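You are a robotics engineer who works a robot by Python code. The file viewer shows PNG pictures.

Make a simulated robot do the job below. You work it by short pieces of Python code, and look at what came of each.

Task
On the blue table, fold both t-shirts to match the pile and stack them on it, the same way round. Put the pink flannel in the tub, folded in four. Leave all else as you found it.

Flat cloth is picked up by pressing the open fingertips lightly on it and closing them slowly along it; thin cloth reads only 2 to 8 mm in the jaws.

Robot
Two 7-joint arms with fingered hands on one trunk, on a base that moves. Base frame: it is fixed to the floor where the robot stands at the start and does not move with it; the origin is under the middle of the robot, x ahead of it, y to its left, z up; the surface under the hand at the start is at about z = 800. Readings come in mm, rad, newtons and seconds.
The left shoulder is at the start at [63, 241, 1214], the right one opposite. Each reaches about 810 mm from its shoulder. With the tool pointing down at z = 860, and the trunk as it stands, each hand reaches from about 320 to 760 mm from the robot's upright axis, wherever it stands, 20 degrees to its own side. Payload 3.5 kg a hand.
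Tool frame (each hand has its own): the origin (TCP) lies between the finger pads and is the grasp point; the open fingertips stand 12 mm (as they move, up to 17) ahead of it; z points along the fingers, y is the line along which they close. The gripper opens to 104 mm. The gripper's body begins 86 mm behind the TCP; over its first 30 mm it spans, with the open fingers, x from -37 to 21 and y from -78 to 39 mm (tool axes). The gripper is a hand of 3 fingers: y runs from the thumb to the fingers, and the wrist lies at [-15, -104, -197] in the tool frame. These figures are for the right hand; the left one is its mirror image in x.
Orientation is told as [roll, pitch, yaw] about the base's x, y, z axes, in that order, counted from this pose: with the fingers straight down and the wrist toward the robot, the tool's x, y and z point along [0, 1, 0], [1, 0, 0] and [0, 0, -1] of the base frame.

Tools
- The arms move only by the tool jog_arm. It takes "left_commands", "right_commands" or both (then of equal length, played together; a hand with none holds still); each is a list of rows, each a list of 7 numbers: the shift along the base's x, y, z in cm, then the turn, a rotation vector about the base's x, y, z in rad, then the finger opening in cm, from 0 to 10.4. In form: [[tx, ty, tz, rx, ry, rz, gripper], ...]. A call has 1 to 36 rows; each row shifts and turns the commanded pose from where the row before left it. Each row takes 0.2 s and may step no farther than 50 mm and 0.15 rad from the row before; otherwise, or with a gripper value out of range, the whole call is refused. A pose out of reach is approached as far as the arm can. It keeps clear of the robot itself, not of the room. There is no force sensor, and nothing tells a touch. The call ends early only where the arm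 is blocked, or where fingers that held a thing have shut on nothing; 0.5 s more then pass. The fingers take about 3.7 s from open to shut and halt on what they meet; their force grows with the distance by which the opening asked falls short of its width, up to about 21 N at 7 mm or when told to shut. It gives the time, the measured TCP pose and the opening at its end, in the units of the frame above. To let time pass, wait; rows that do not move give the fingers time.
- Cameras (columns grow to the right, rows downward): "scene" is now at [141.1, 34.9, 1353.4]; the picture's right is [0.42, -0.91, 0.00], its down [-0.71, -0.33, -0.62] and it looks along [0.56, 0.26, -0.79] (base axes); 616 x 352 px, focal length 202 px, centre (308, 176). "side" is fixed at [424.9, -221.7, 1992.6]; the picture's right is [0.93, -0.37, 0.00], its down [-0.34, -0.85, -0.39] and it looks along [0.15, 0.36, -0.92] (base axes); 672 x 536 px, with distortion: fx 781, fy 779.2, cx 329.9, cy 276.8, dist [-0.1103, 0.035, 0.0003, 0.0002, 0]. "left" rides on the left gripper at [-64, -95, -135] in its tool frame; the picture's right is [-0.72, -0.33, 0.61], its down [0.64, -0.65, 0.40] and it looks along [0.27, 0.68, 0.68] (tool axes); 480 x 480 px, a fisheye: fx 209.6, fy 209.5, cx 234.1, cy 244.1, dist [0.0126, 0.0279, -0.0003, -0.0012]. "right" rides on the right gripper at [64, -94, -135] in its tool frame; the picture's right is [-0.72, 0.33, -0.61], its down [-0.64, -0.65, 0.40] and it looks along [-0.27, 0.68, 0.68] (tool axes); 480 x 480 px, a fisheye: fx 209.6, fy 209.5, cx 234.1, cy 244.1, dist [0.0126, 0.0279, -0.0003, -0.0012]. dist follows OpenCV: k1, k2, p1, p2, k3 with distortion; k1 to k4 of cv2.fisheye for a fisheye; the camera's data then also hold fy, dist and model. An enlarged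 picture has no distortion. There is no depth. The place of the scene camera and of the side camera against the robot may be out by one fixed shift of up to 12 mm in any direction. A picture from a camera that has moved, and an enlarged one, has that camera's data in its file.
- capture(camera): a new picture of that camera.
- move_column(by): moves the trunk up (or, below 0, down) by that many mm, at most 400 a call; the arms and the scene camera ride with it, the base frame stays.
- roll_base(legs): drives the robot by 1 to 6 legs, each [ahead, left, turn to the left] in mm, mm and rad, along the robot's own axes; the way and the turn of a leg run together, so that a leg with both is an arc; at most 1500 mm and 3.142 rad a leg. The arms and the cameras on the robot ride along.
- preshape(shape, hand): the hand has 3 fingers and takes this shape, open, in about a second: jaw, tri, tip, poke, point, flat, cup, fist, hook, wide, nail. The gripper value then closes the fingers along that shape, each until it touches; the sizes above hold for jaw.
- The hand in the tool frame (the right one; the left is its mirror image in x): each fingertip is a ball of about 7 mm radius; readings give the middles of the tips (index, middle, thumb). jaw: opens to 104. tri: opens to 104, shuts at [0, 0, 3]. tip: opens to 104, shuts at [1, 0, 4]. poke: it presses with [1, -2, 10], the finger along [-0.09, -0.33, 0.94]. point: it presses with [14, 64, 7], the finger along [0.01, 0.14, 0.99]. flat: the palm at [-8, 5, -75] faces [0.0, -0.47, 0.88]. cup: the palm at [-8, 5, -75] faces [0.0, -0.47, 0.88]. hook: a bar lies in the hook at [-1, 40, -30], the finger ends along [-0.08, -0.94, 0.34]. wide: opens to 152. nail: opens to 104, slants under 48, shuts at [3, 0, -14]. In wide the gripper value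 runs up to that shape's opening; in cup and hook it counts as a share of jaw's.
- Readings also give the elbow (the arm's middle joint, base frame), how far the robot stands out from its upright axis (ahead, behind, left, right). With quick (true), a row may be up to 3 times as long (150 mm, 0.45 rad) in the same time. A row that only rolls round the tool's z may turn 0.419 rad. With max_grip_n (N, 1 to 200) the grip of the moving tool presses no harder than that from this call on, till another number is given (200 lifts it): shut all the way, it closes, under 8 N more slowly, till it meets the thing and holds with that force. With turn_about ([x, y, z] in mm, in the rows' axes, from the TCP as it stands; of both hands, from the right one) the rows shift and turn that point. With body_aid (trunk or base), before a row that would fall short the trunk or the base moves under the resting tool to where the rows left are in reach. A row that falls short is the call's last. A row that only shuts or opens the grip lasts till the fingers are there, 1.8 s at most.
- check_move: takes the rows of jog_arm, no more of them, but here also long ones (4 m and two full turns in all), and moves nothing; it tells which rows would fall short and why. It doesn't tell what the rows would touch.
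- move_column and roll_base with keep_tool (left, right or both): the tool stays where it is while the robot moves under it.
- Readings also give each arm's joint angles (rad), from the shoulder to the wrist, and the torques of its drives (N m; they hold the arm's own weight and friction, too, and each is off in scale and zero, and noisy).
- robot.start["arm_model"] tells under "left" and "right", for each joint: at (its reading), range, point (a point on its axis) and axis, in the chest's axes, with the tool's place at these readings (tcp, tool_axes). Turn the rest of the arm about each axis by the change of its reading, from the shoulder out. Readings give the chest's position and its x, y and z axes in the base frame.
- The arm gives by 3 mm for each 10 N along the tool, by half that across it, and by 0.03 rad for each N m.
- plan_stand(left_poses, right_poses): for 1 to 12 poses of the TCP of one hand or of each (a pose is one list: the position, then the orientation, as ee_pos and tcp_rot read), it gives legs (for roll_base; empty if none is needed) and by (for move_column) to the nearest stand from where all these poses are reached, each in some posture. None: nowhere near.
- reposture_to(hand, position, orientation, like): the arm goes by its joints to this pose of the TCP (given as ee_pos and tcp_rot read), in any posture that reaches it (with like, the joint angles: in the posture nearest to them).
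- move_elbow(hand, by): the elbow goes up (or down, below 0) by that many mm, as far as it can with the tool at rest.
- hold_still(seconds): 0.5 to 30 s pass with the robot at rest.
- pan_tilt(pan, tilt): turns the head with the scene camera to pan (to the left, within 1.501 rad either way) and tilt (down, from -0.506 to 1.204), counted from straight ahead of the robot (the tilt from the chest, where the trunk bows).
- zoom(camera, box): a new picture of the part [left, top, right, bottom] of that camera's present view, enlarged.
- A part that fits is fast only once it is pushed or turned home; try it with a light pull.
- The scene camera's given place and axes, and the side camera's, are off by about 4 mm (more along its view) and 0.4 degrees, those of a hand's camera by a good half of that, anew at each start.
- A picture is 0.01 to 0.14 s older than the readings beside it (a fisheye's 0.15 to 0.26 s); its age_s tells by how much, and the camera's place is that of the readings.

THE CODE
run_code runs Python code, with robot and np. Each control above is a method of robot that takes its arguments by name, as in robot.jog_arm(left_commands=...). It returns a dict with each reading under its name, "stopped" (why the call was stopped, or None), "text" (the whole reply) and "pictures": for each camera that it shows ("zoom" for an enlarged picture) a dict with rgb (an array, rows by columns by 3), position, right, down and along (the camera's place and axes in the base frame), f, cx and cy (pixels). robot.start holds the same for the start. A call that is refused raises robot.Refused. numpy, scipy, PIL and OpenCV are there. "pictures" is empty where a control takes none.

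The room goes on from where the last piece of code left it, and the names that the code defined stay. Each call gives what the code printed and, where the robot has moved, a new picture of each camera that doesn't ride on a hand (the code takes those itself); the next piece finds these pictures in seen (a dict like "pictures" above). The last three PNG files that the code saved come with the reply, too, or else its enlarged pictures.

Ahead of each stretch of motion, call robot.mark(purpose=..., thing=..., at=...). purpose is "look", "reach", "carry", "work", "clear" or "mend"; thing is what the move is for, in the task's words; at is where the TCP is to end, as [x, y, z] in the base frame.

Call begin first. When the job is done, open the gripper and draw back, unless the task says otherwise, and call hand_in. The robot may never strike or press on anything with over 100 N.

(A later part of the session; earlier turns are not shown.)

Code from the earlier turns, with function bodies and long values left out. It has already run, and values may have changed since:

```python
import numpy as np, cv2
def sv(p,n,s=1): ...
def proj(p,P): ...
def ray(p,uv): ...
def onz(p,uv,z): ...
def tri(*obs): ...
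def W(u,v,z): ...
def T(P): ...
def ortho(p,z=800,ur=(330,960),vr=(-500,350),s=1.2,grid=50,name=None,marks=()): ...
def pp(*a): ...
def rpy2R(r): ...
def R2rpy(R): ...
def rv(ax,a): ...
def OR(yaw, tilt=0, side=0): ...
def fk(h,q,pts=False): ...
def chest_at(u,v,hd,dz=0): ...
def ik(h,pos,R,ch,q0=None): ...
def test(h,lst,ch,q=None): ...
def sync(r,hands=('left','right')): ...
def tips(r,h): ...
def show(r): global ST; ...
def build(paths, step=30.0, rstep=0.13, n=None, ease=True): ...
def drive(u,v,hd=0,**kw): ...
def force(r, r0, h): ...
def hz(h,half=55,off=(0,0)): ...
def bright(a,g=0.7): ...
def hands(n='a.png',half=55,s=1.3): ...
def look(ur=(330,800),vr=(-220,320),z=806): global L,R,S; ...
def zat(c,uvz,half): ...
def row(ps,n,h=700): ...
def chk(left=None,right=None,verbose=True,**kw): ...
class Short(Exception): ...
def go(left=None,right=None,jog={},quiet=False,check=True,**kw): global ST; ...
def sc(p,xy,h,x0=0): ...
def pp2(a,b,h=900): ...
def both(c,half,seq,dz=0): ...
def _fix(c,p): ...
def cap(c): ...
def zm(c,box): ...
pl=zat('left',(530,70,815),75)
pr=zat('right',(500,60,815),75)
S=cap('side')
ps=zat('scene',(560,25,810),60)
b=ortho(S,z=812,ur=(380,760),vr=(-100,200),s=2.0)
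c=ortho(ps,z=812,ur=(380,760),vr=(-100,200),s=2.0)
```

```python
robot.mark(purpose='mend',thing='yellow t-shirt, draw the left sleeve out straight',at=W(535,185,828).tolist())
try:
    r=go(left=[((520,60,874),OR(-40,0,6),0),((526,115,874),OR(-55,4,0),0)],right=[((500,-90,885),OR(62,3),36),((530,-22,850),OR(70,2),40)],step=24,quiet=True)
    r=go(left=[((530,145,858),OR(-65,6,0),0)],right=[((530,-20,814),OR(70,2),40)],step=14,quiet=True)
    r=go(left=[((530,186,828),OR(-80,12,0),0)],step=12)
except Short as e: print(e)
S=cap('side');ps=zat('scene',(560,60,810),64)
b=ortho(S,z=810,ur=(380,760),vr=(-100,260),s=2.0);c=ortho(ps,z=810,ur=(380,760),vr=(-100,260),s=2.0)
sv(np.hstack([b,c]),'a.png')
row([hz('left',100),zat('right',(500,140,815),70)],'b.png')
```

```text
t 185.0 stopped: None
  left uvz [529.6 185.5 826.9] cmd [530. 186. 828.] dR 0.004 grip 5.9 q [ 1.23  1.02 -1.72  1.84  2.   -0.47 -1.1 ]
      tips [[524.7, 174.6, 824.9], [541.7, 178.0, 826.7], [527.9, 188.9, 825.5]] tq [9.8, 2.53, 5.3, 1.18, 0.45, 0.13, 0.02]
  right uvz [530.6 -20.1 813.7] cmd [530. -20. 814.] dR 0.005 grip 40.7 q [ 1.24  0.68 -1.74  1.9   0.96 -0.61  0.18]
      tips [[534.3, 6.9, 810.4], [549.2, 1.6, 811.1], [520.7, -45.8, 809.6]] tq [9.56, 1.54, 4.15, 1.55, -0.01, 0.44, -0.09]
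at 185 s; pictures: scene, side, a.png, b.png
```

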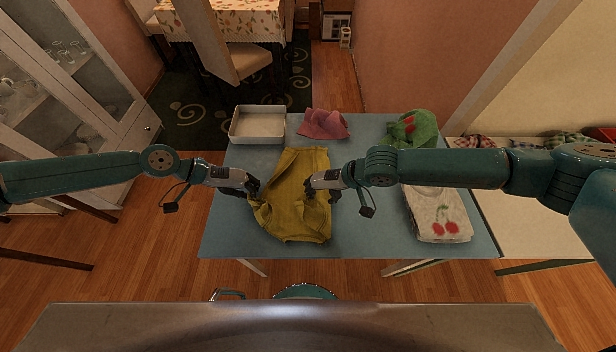

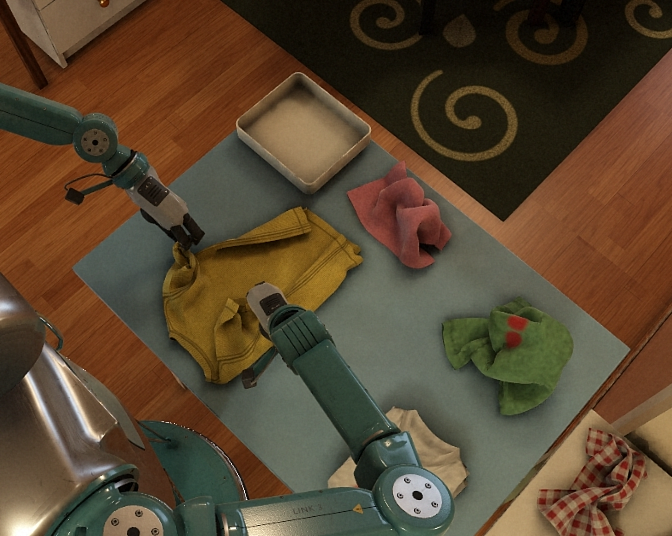

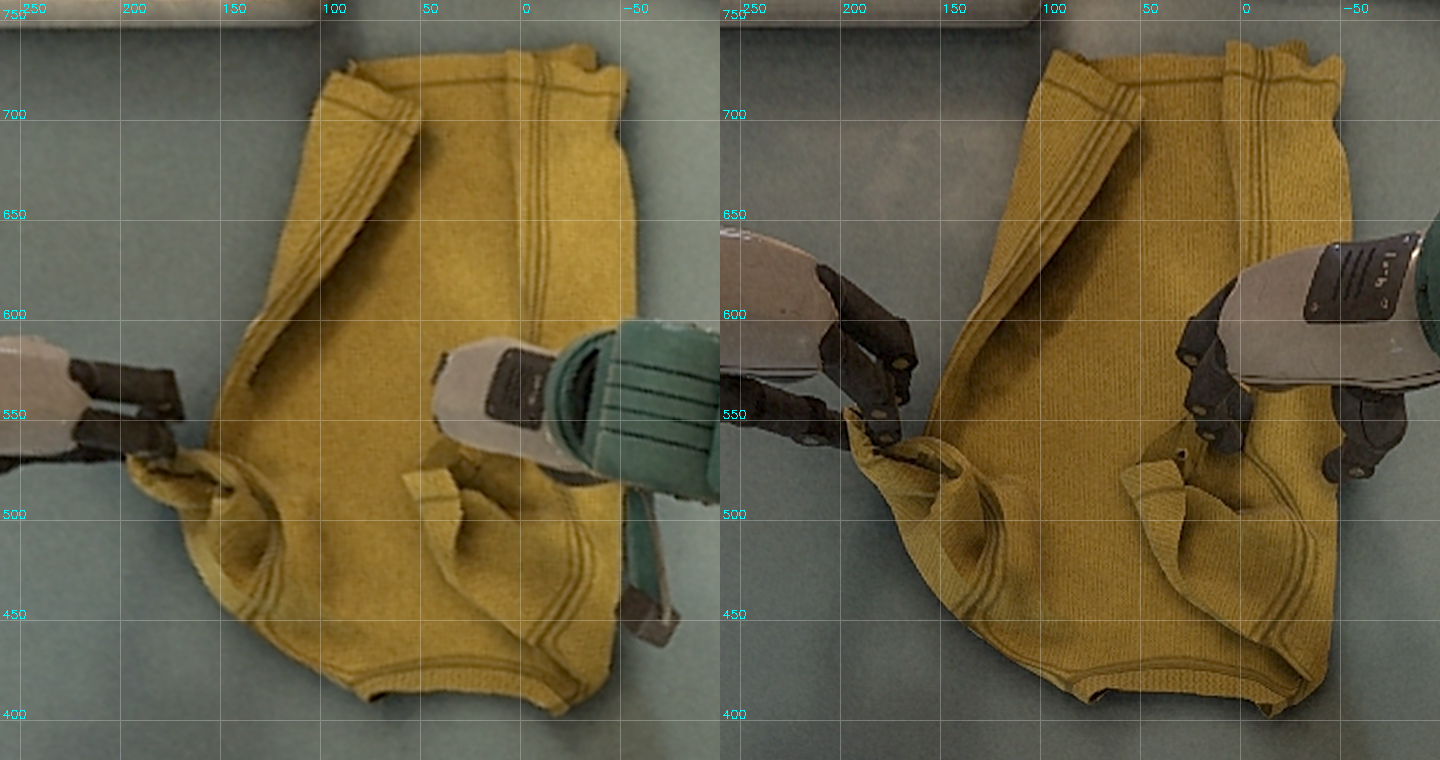

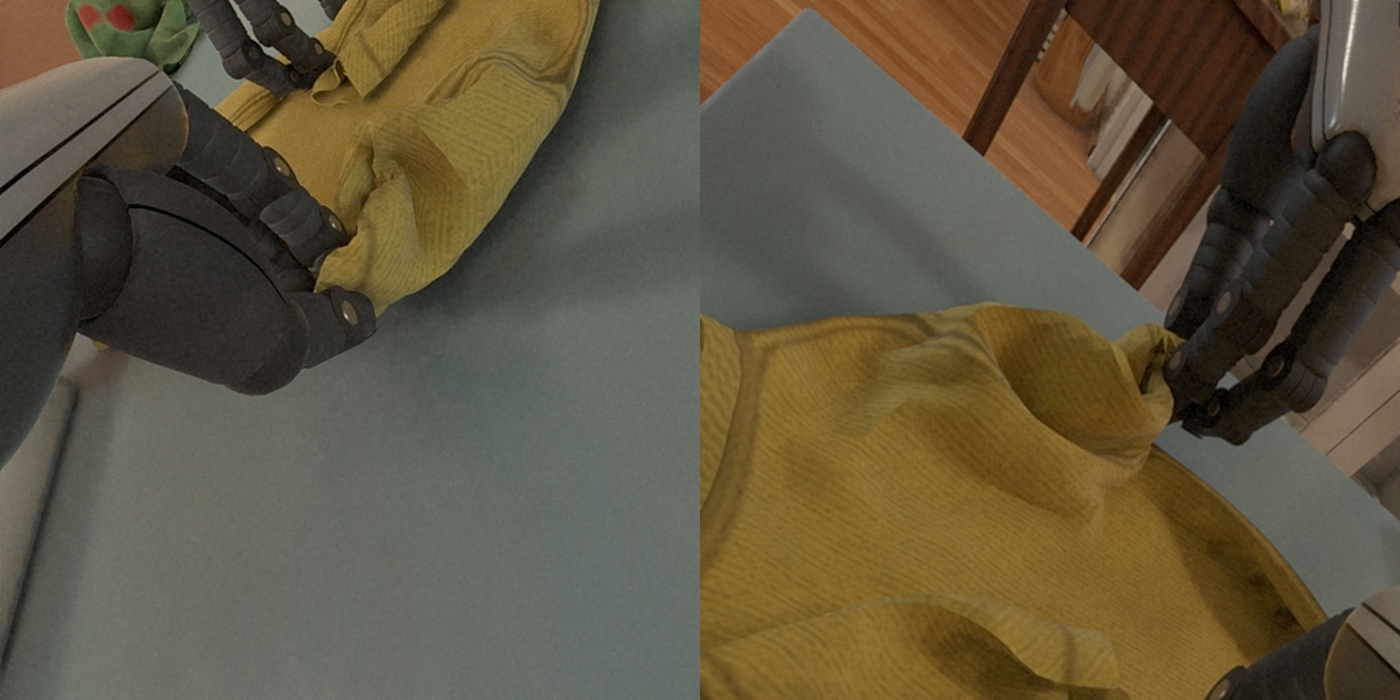

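```python
try:
    r=go(left=[((510,203,828),OR(-92,14),0),((497,216,824),OR(-100,16),0)],step=10)
except Short as e: print(e)
S=cap('side');ps=zat('scene',(560,60,810),64)
b=ortho(S,z=810,ur=(380,760),vr=(-100,260),s=2.0);c=ortho(ps,z=810,ur=(380,760),vr=(-100,260),s=2.0)
sv(np.hstack([b,c]),'a.png')
row([hz('left',100),zat('right',(490,160,815),60)],'b.png')
```

```text
t 186.8 stopped: None
  left uvz [496.7 215.3 822.6] cmd [497. 216. 824.] dR 0.003 grip 5.1 q [ 1.09  1.04 -1.55  1.7   2.26 -0.86 -1.64]
      tips [[488.4, 206.6, 821.3], [505.6, 205.3, 822.3], [496.4, 219.0, 820.9]] tq [9.3, 4.44, 5.08, 1.28, 0.65, -0.25, 0.0]
  right uvz [530.5 -20.2 813.8] cmd [530. -20. 814.] dR 0.005 grip 39.2 q [ 1.24  0.68 -1.74  1.9   0.96 -0.61  0.18]
      tips [[535.1, 7.6, 810.2], [549.0, 1.6, 811.2], [520.7, -46.1, 809.1]] tq [10.26, 1.53, 4.2, 1.61, 0.06, 0.26, -0.07]
at 187 s; pictures: scene, side, a.png, b.png
```

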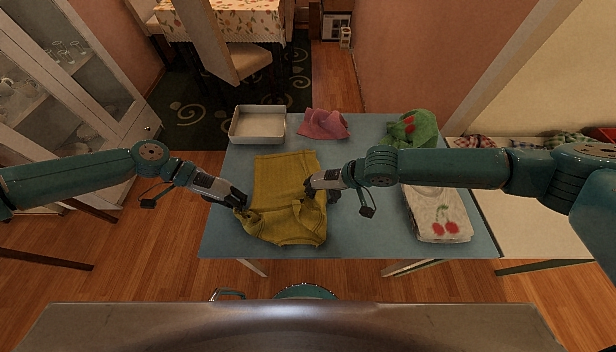

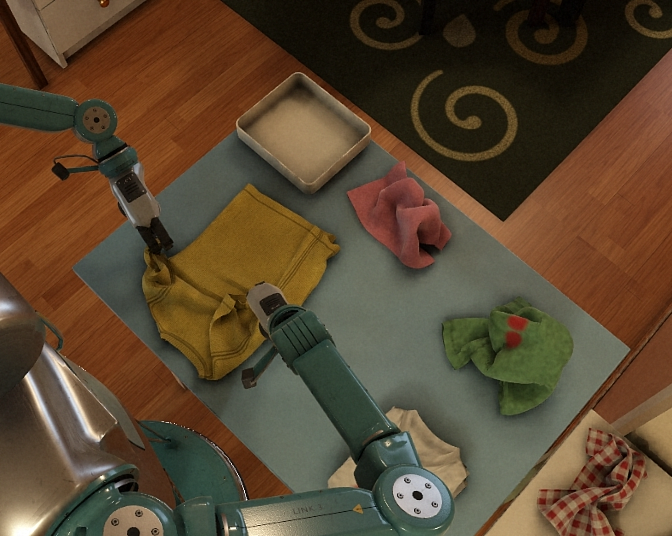

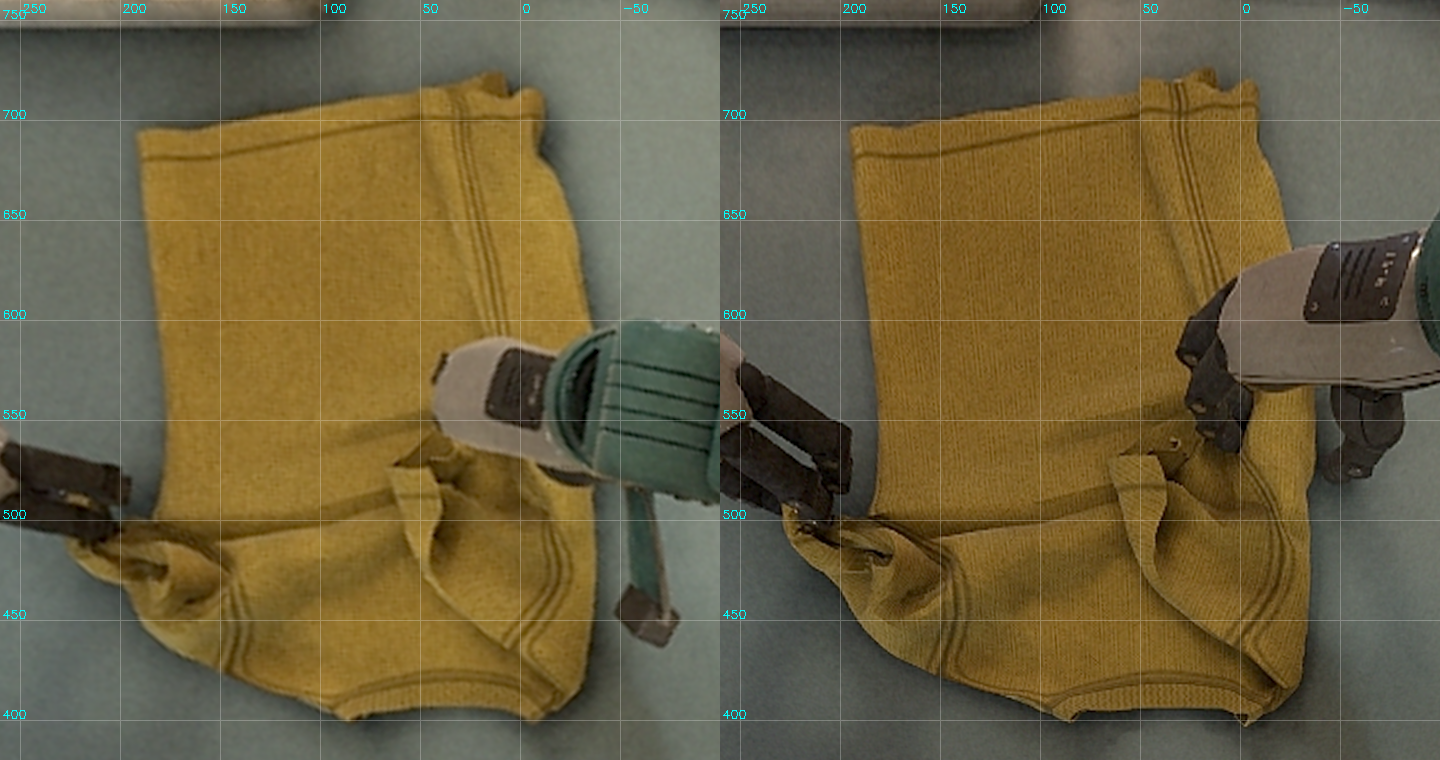

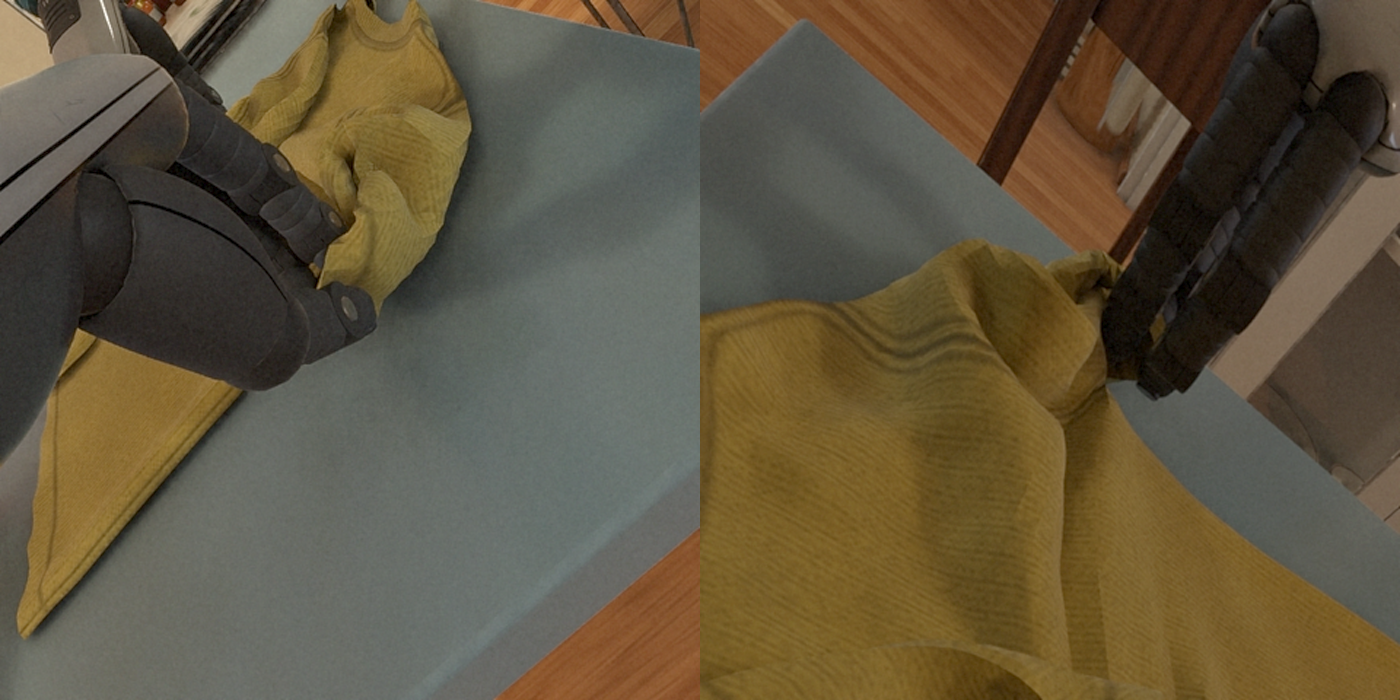

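```python
robot.mark(purpose='mend',thing='yellow t-shirt, let go of the left cuff',at=W(500,225,880).tolist())
r=go(left=[((497,219,823),None,24)],n=5,ease=False,quiet=True)
r=go(left=[((497,232,850),OR(-92,10),30),((495,225,885),OR(-75,2),32)],right=[((532,-20,845),OR(70,2),44),((570,-10,885),OR(75,2),60)],step=26)
ps=zat('scene',(470,180,815),22);pd=zat('side',(470,180,815),42);pl=zat('left',(470,180,815),55);pr=zat('right',(470,180,815),38)
row([pl,pr],'a.png',800);row([ps,pd],'b.png',650)
```

```text
t 190.5 stopped: None
  left uvz [494.9 224.5 883.8] cmd [495. 225. 885.] dR 0.003 grip 33.0 q [ 1.4   1.22 -1.74  2.15  1.57 -0.63 -0.52]
      tips [[494.7, 200.6, 880.8], [511.7, 205.0, 880.3], [488.6, 247.1, 880.5]] tq [8.11, 2.22, 5.08, 0.72, 0.38, 0.45, -0.06]
  right uvz [570.9 -10.4 885. ] cmd [570. -10. 885.] dR 0.006 grip 57.9 q [ 1.43  0.64 -1.69  1.83  1.37 -0.68 -0.11]
      tips [[574.6, 26.8, 881.9], [590.8, 22.8, 882.0], [560.9, -46.8, 880.4]] tq [12.1, 1.04, 5.98, 1.45, 0.05, 0.67, 0.02]
at 190 s; pictures: scene, side, a.png, b.png
```

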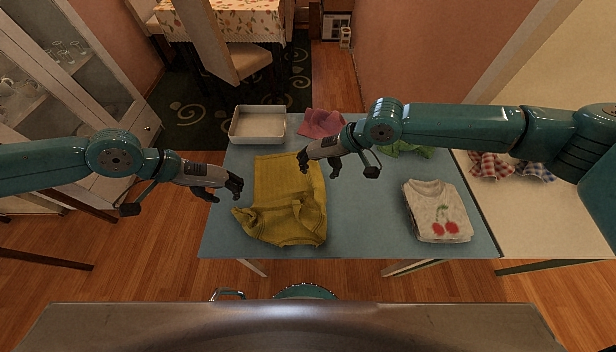

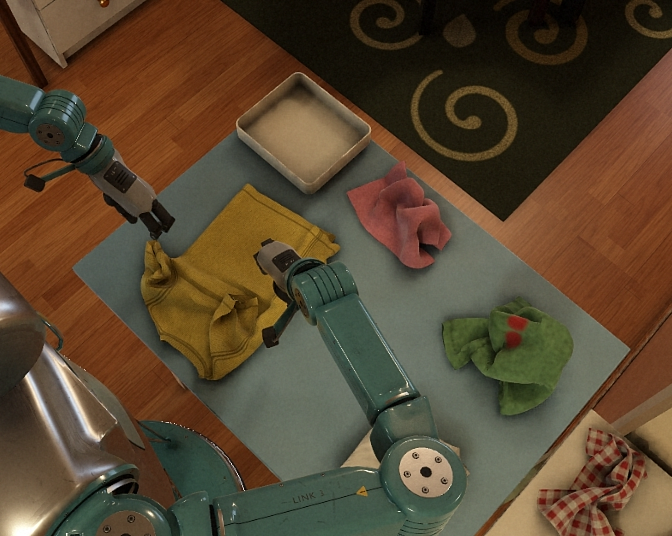

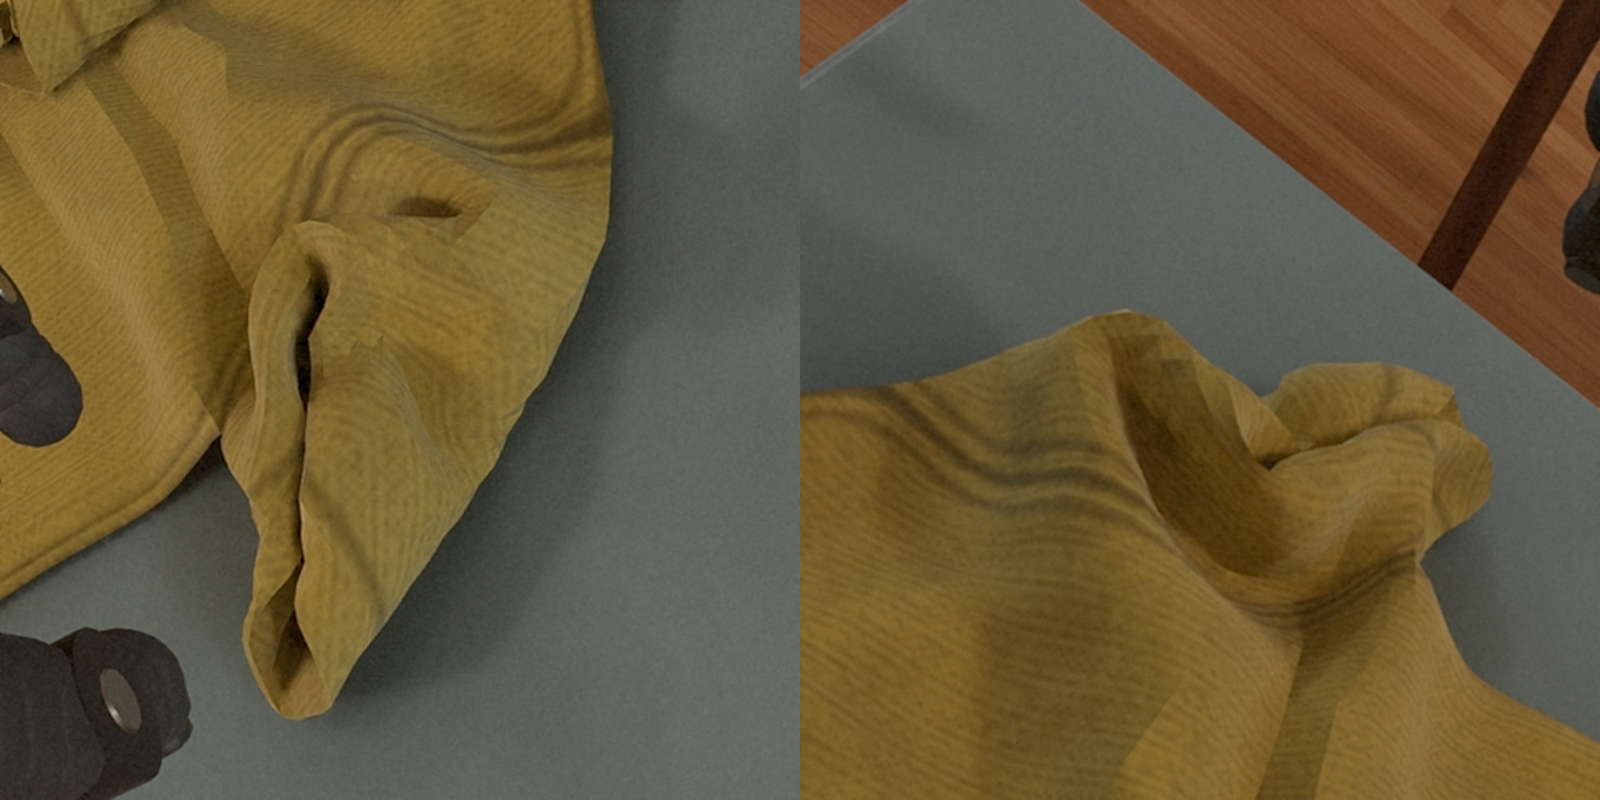

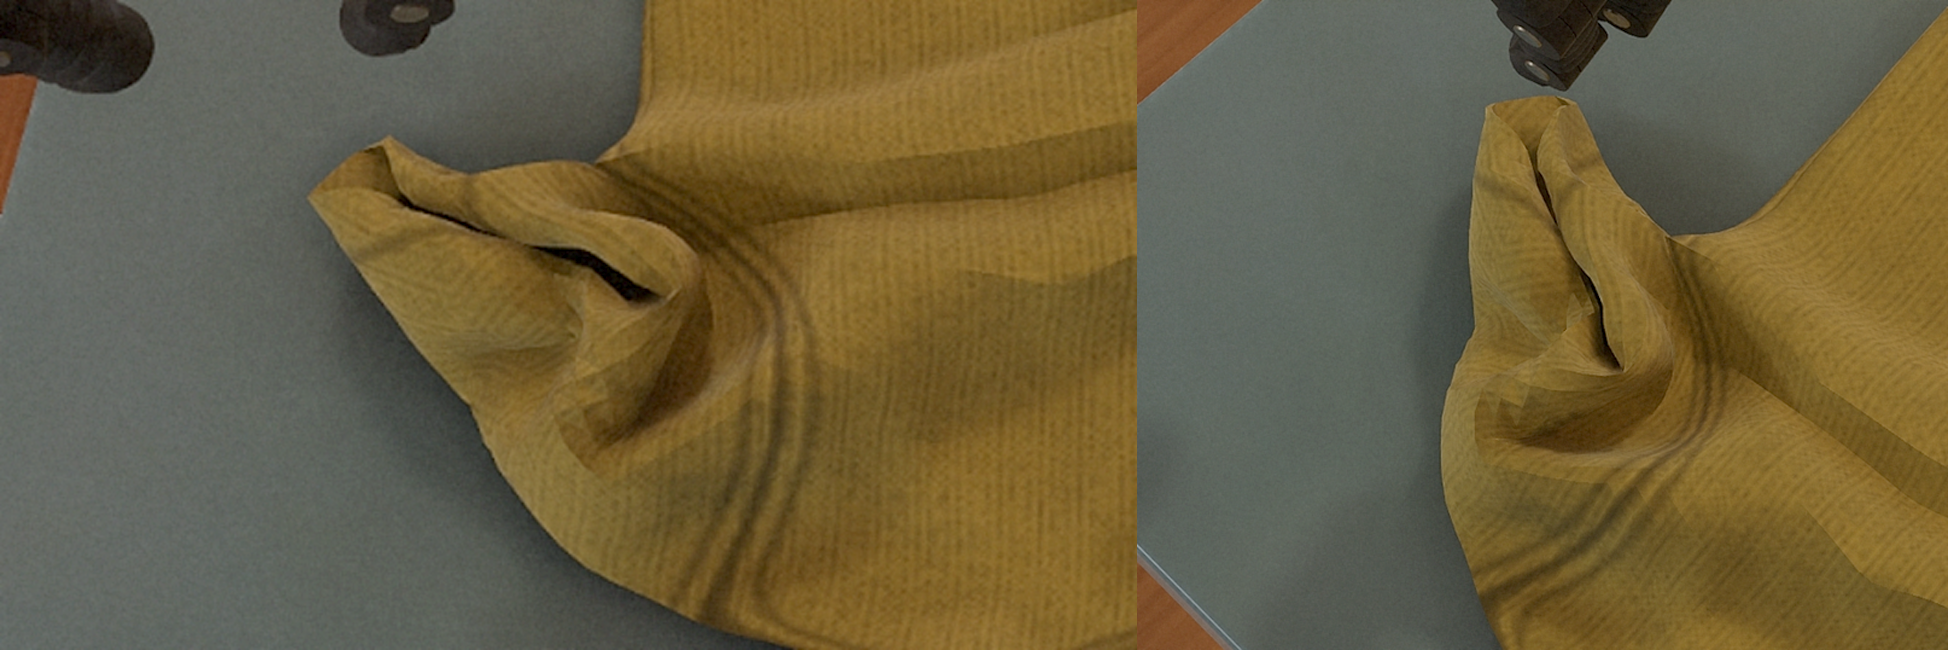

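```python
robot.mark(purpose='mend',thing='yellow t-shirt, smooth the body straight',at=W(640,78,812).tolist())
r=go(left=[((460,130,880),OR(-86,1),46),((442,76,845),OR(-90,1),50),((442,76,812),OR(-90,1),50)],
     right=[((605,70,880),OR(84,2),74),((610,95,845),OR(86,2),80),((610,95,812),OR(86,2),80)],step=28,quiet=True)
r=go(right=[((641,78,812),OR(80,2),80)],step=9)
S=cap('side');ps=zat('scene',(560,60,810),64)
b=ortho(S,z=810,ur=(380,760),vr=(-100,260),s=2.0);c=ortho(ps,z=810,ur=(380,760),vr=(-100,260),s=2.0)
sv(np.hstack([b,c]),'a.png')
```

```text
t 194.3 stopped: None
  left uvz [441.4  74.6 813.2] cmd [442.  76. 812.] dR 0.005 grip 49.7 q [ 1.25  0.7  -1.82  2.07  1.08 -0.64 -0.13]
      tips [[435.2, 42.1, 809.5], [451.4, 42.3, 809.8], [440.3, 107.4, 809.4]] tq [8.27, 1.74, 2.44, 0.93, 0.09, -0.15, -0.04]
  right uvz [640.1  79.3 813.3] cmd [641.  78. 812.] dR 0.005 grip 79.2 q [ 1.28  0.18 -1.61  1.11  1.65 -0.7  -0.64]
      tips [[642.4, 126.8, 810.9], [659.7, 124.4, 810.5], [631.1, 30.8, 808.9]] tq [12.85, 0.2, 3.7, 0.25, -0.27, 0.47, -0.2]
at 194 s; pictures: scene, side, a.png
```

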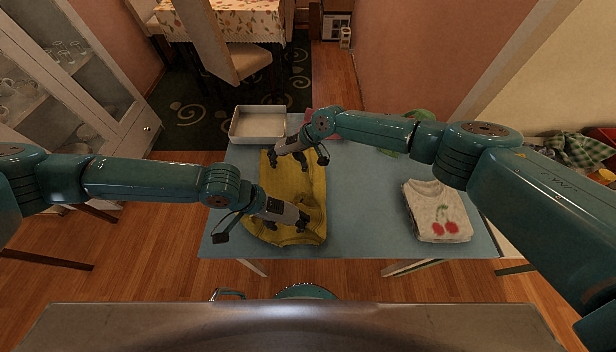

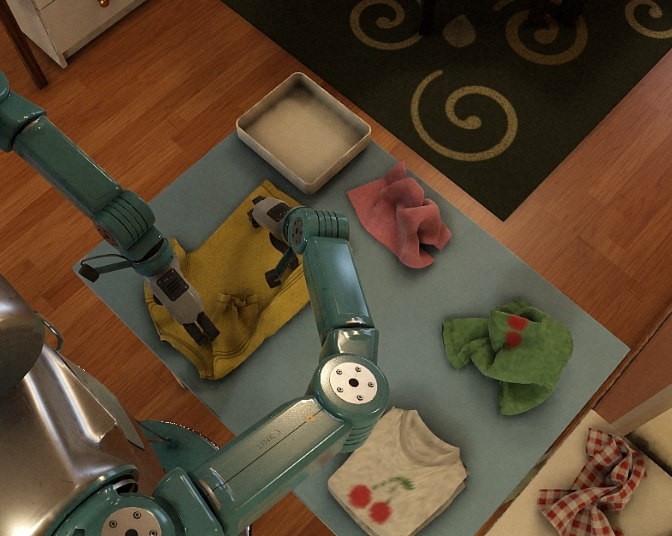

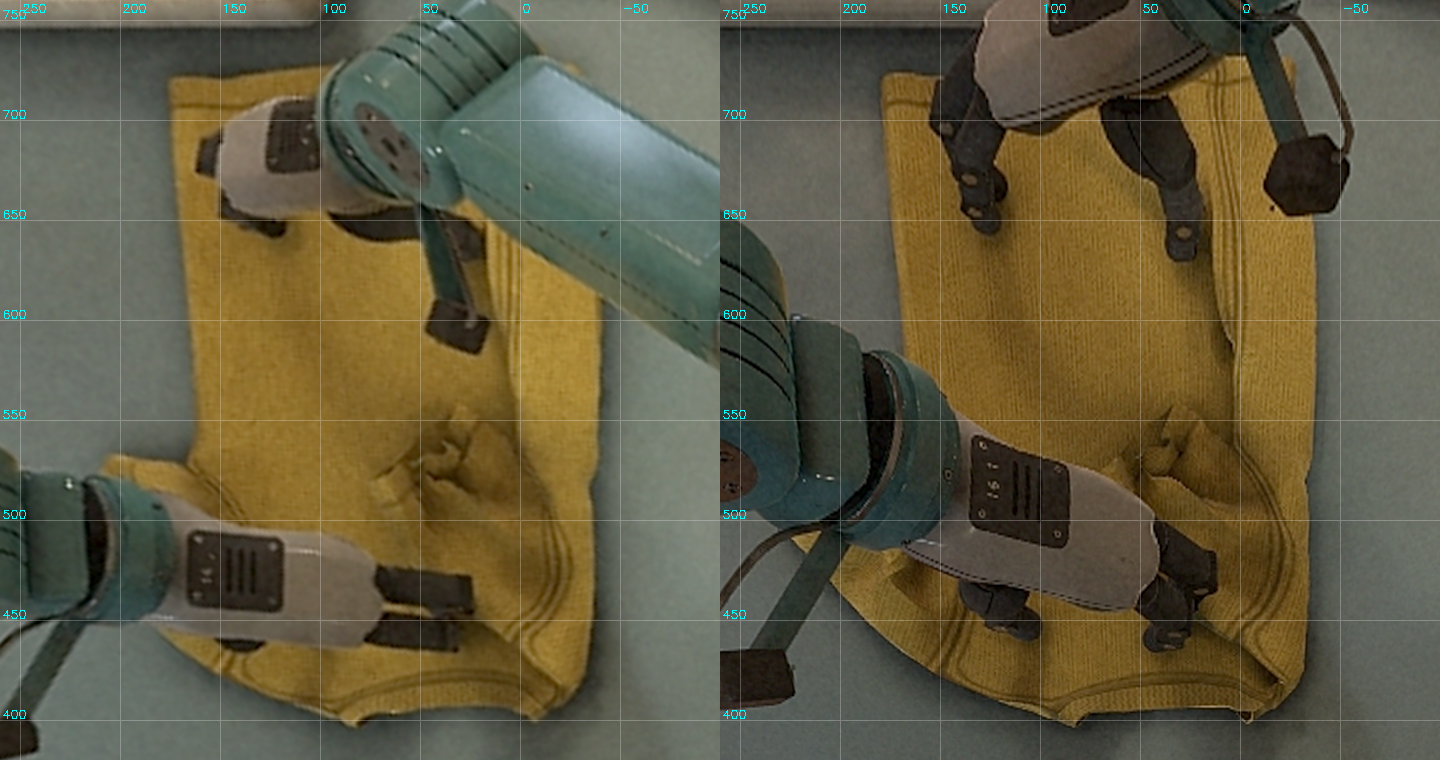

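```python
robot.mark(purpose='reach',thing='yellow t-shirt, left sleeve and hem corner',at=W(703,158,812).tolist())
lp=[((443,85,850),OR(-90,1),44),((500,230,900),OR(-86,2),32),((650,215,895),OR(-82,2),28),((702,160,858),OR(-82,2),28)]
rp=[((638,72,850),OR(80,2),70),((620,20,895),OR(84,2),48),((520,80,890),OR(88,0),36),((500,185,868),OR(90,0),34)]
r=go(left=lp,right=rp,step=38)
S=cap('side');ps=zat('scene',(560,60,810),64)
b=ortho(S,z=810,ur=(380,760),vr=(-100,260),s=2.0);c=ortho(ps,z=810,ur=(380,760),vr=(-100,260),s=2.0)
sv(np.hstack([b,c]),'a.png')
pl=zat('left',(700,140,806),90);pr=zat('right',(495,180,812),80)
row([pl,pr],'b.png',900)
```

```text
t 197.6 stopped: None
  left uvz [701.8 158.6 856.6] cmd [702. 160. 858.] dR 0.004 grip 29.3 q [ 1.39  0.48 -1.6   1.    2.09 -0.94 -1.2 ]
      tips [[698.5, 137.7, 854.0], [716.1, 139.2, 853.3], [698.8, 180.4, 852.6]] tq [15.76, 0.44, 5.08, 0.01, 0.5, 0.21, -0.05]
  right uvz [499.7 185.4 867.8] cmd [500. 185. 868.] dR 0.006 grip 34.8 q [ 1.4   0.02 -1.73  1.51  1.31 -0.75 -0.04]
      tips [[494.1, 209.0, 864.4], [511.2, 210.7, 864.4], [499.3, 160.4, 864.5]] tq [11.97, -0.81, 5.6, 1.6, 0.02, 0.7, 0.02]
at 198 s; pictures: scene, side, a.png, b.png
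```

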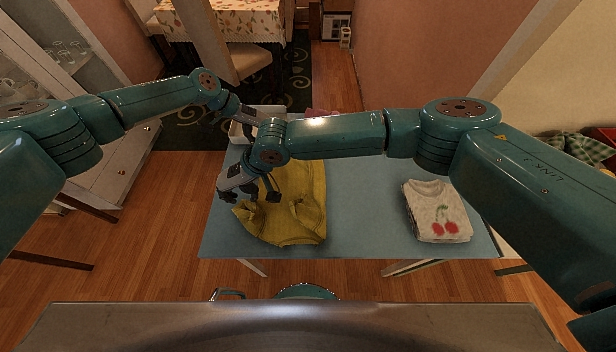

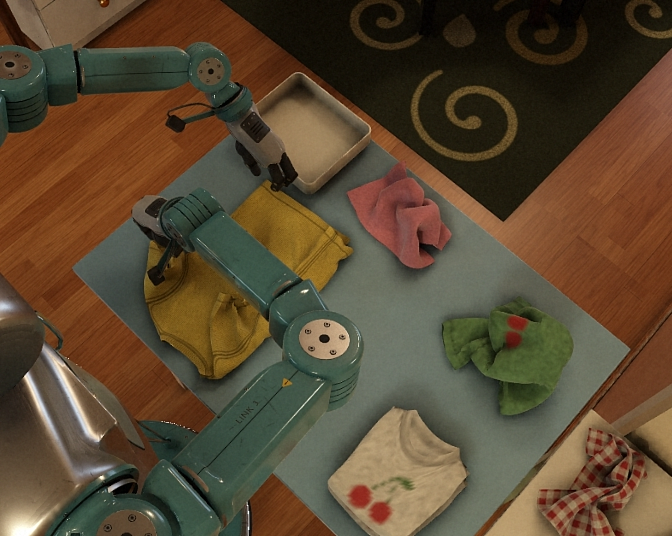

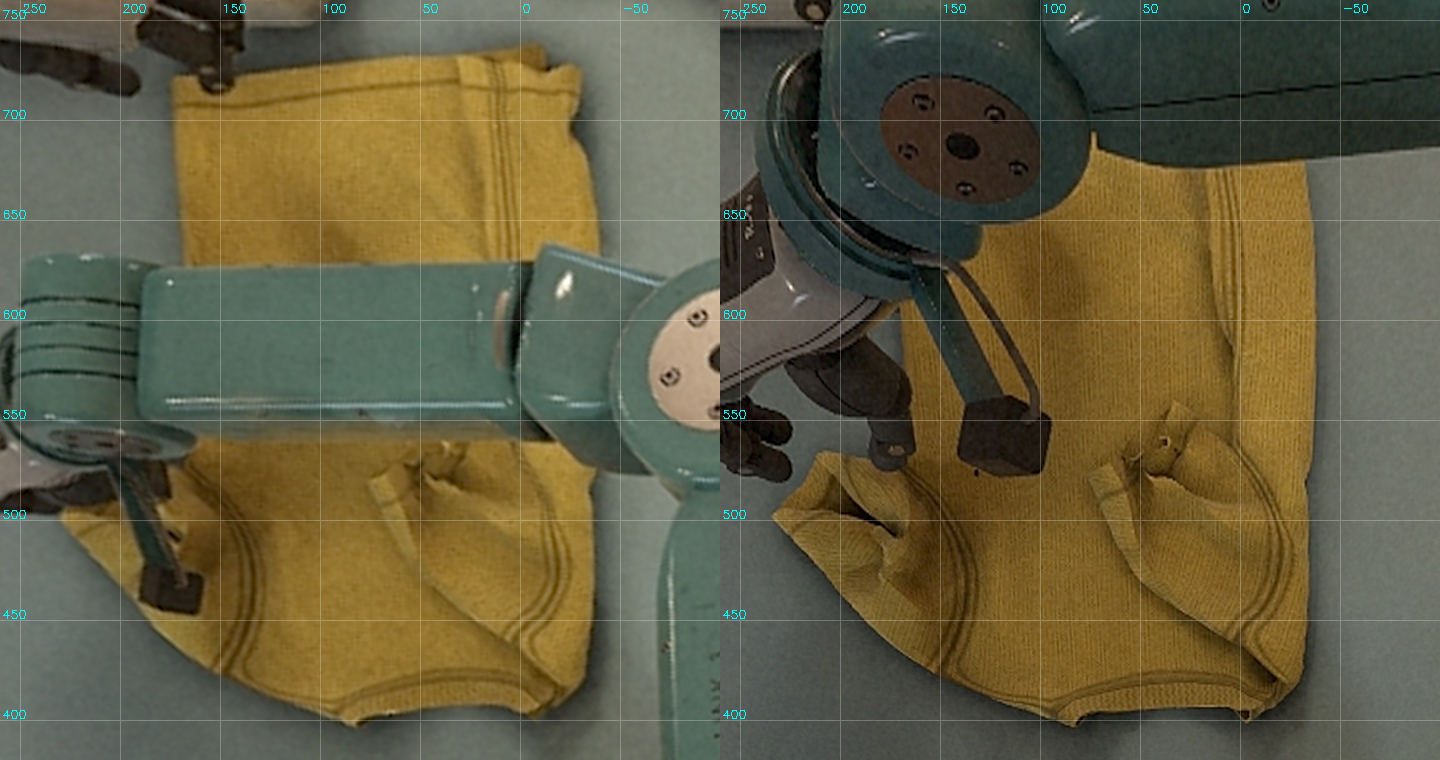

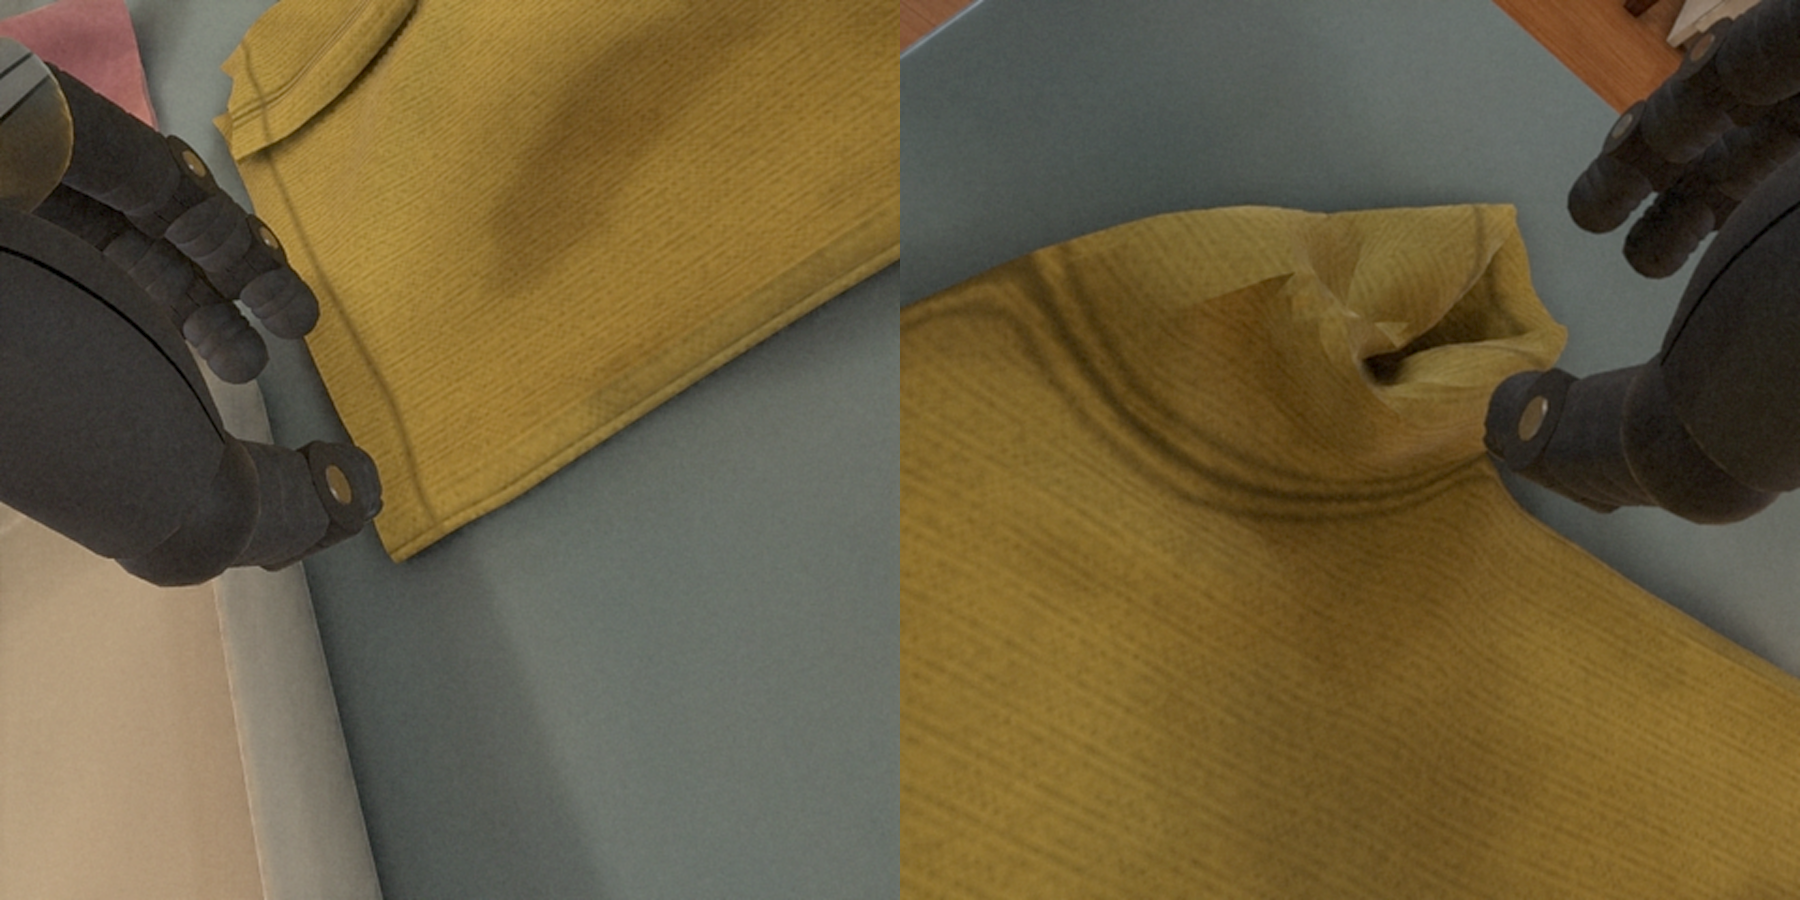

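```python
r=go(right=[((503,213,845),OR(90,-1),33),((503,214,811.5),OR(90,-1),33)],left=[((701,160,838),OR(-84,2),29),((701,159,811.5),OR(-84,2),29)],step=18,quiet=True)
robot.mark(purpose='work',thing='yellow t-shirt, fold left side in',at=W(702,88,824).tolist())
r=go(right=[((503,199,811),OR(90,-2),0)],left=[((702,146,811),OR(-84,1),0)],n=8,ease=False,jog=dict(max_grip_n=10))
hands(half=60)
```

```text
t 201.3 stopped: None
  left uvz [702.1 145.1 811.3] cmd [702. 146. 811.] dR 0.007 grip 11.7 q [ 1.31  0.37 -1.57  0.82  2.09 -0.95 -1.33]
      tips [[697.1, 137.1, 809.1], [713.6, 137.0, 809.8], [700.5, 151.9, 810.4]] tq [13.45, -0.38, 2.65, 0.39, 0.2, -0.09, -0.01]
  right uvz [503.9 199.6 810.8] cmd [503. 199. 811.] dR 0.005 grip 12.1 q [ 1.19 -0.06 -1.63  1.3   1.21 -0.81 -0.21]
      tips [[498.1, 208.7, 808.2], [514.5, 208.7, 807.2], [503.1, 193.4, 811.6]] tq [10.74, -1.88, 3.96, 1.73, 0.12, 0.15, -0.09]
at 201 s; pictures: scene, side, a.png
```

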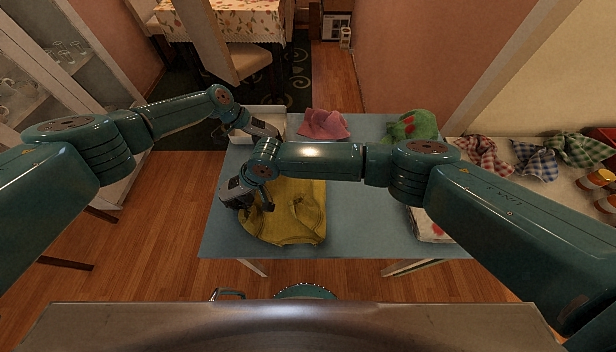

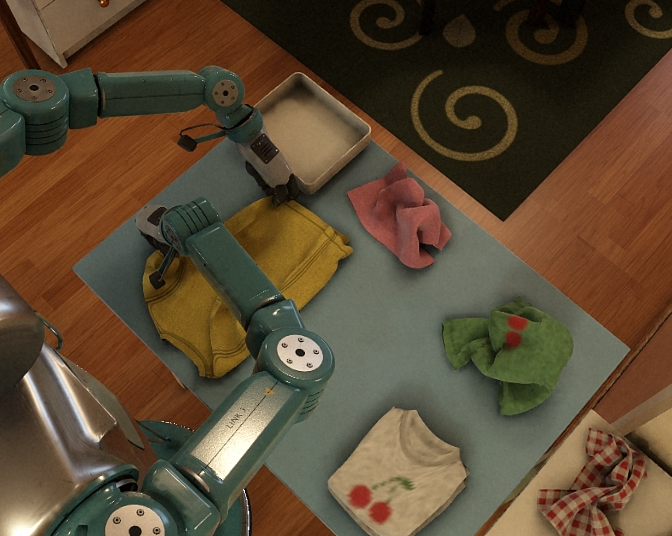

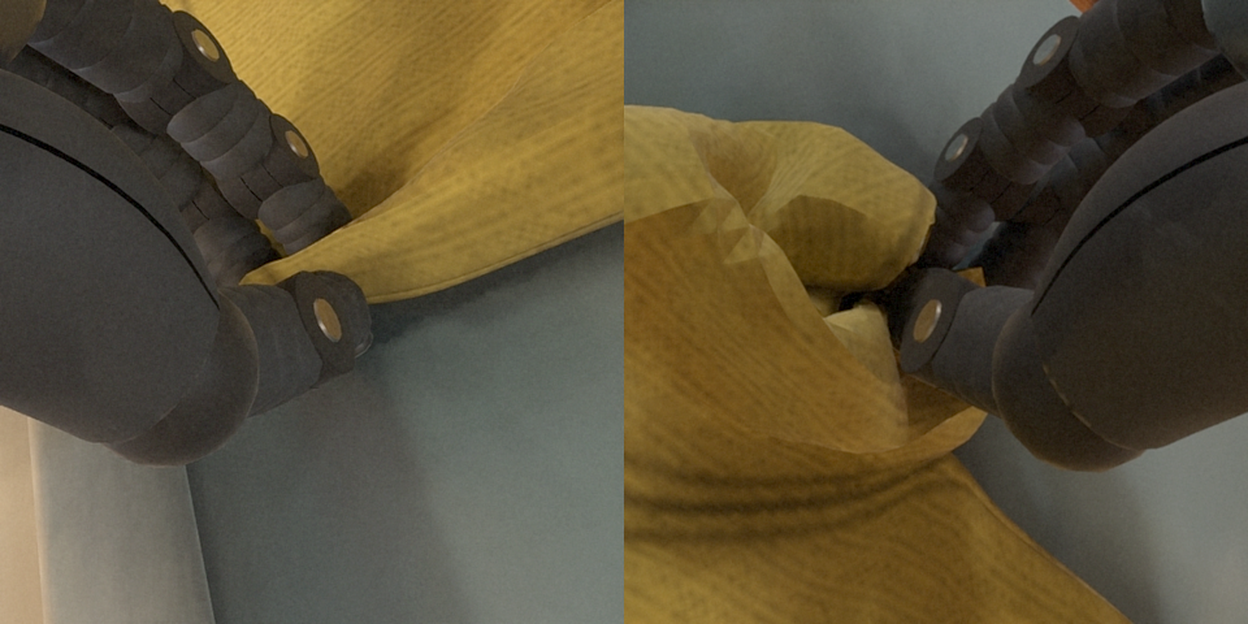

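```python
rp=[((503,182,848),OR(90,6),0),((503,125,874),OR(90,16),0),((503,72,860),OR(90,26),0),((503,56,846),OR(90,30),0)]
lp=[((702,143,824),OR(-84,-2),0),((702,128,835),OR(-82,-9),0),((702,106,834),OR(-80,-15),0),((702,94,827),OR(-80,-19),0)]
try: r=go(left=lp,right=rp,step=18)
except Short as e: print(e)
def maps(ur=(380,760),vr=(-100,200),z=810,c=(560,40,810),extra=(),n='a.png',s=2.0):
    global S,ps
    S=cap('side');ps=zat('scene',c,64)
    sv(np.hstack([ortho(p,z=z,ur=ur,vr=vr,s=s) for p in [S,ps]+[cap(e) for e in extra]]),n)
maps(extra=('left',))
```

```text
t 204.3 stopped: None
  left uvz [702.2  93.2 825.8] cmd [702.  94. 827.] dR 0.003 grip 5.9 q [ 1.48  0.09 -1.83  0.73  1.88 -1.   -0.85]
      tips [[697.3, 85.6, 821.1], [714.1, 89.0, 820.8], [700.3, 99.5, 826.6]] tq [16.66, 0.03, 3.54, -0.38, 0.28, 0.2, -0.03]
  right uvz [503.9  55.8 845. ] cmd [503.  56. 846.] dR 0.006 grip 7.5 q [ 0.86  0.62 -1.32  1.74  1.89 -0.52 -1.15]
      tips [[497.8, 64.4, 846.2], [515.6, 62.7, 847.0], [502.4, 51.3, 840.9]] tq [9.47, 1.89, 4.91, 3.82, 0.5, 0.27, -0.04]
at 205 s; pictures: scene, side, a.png
```

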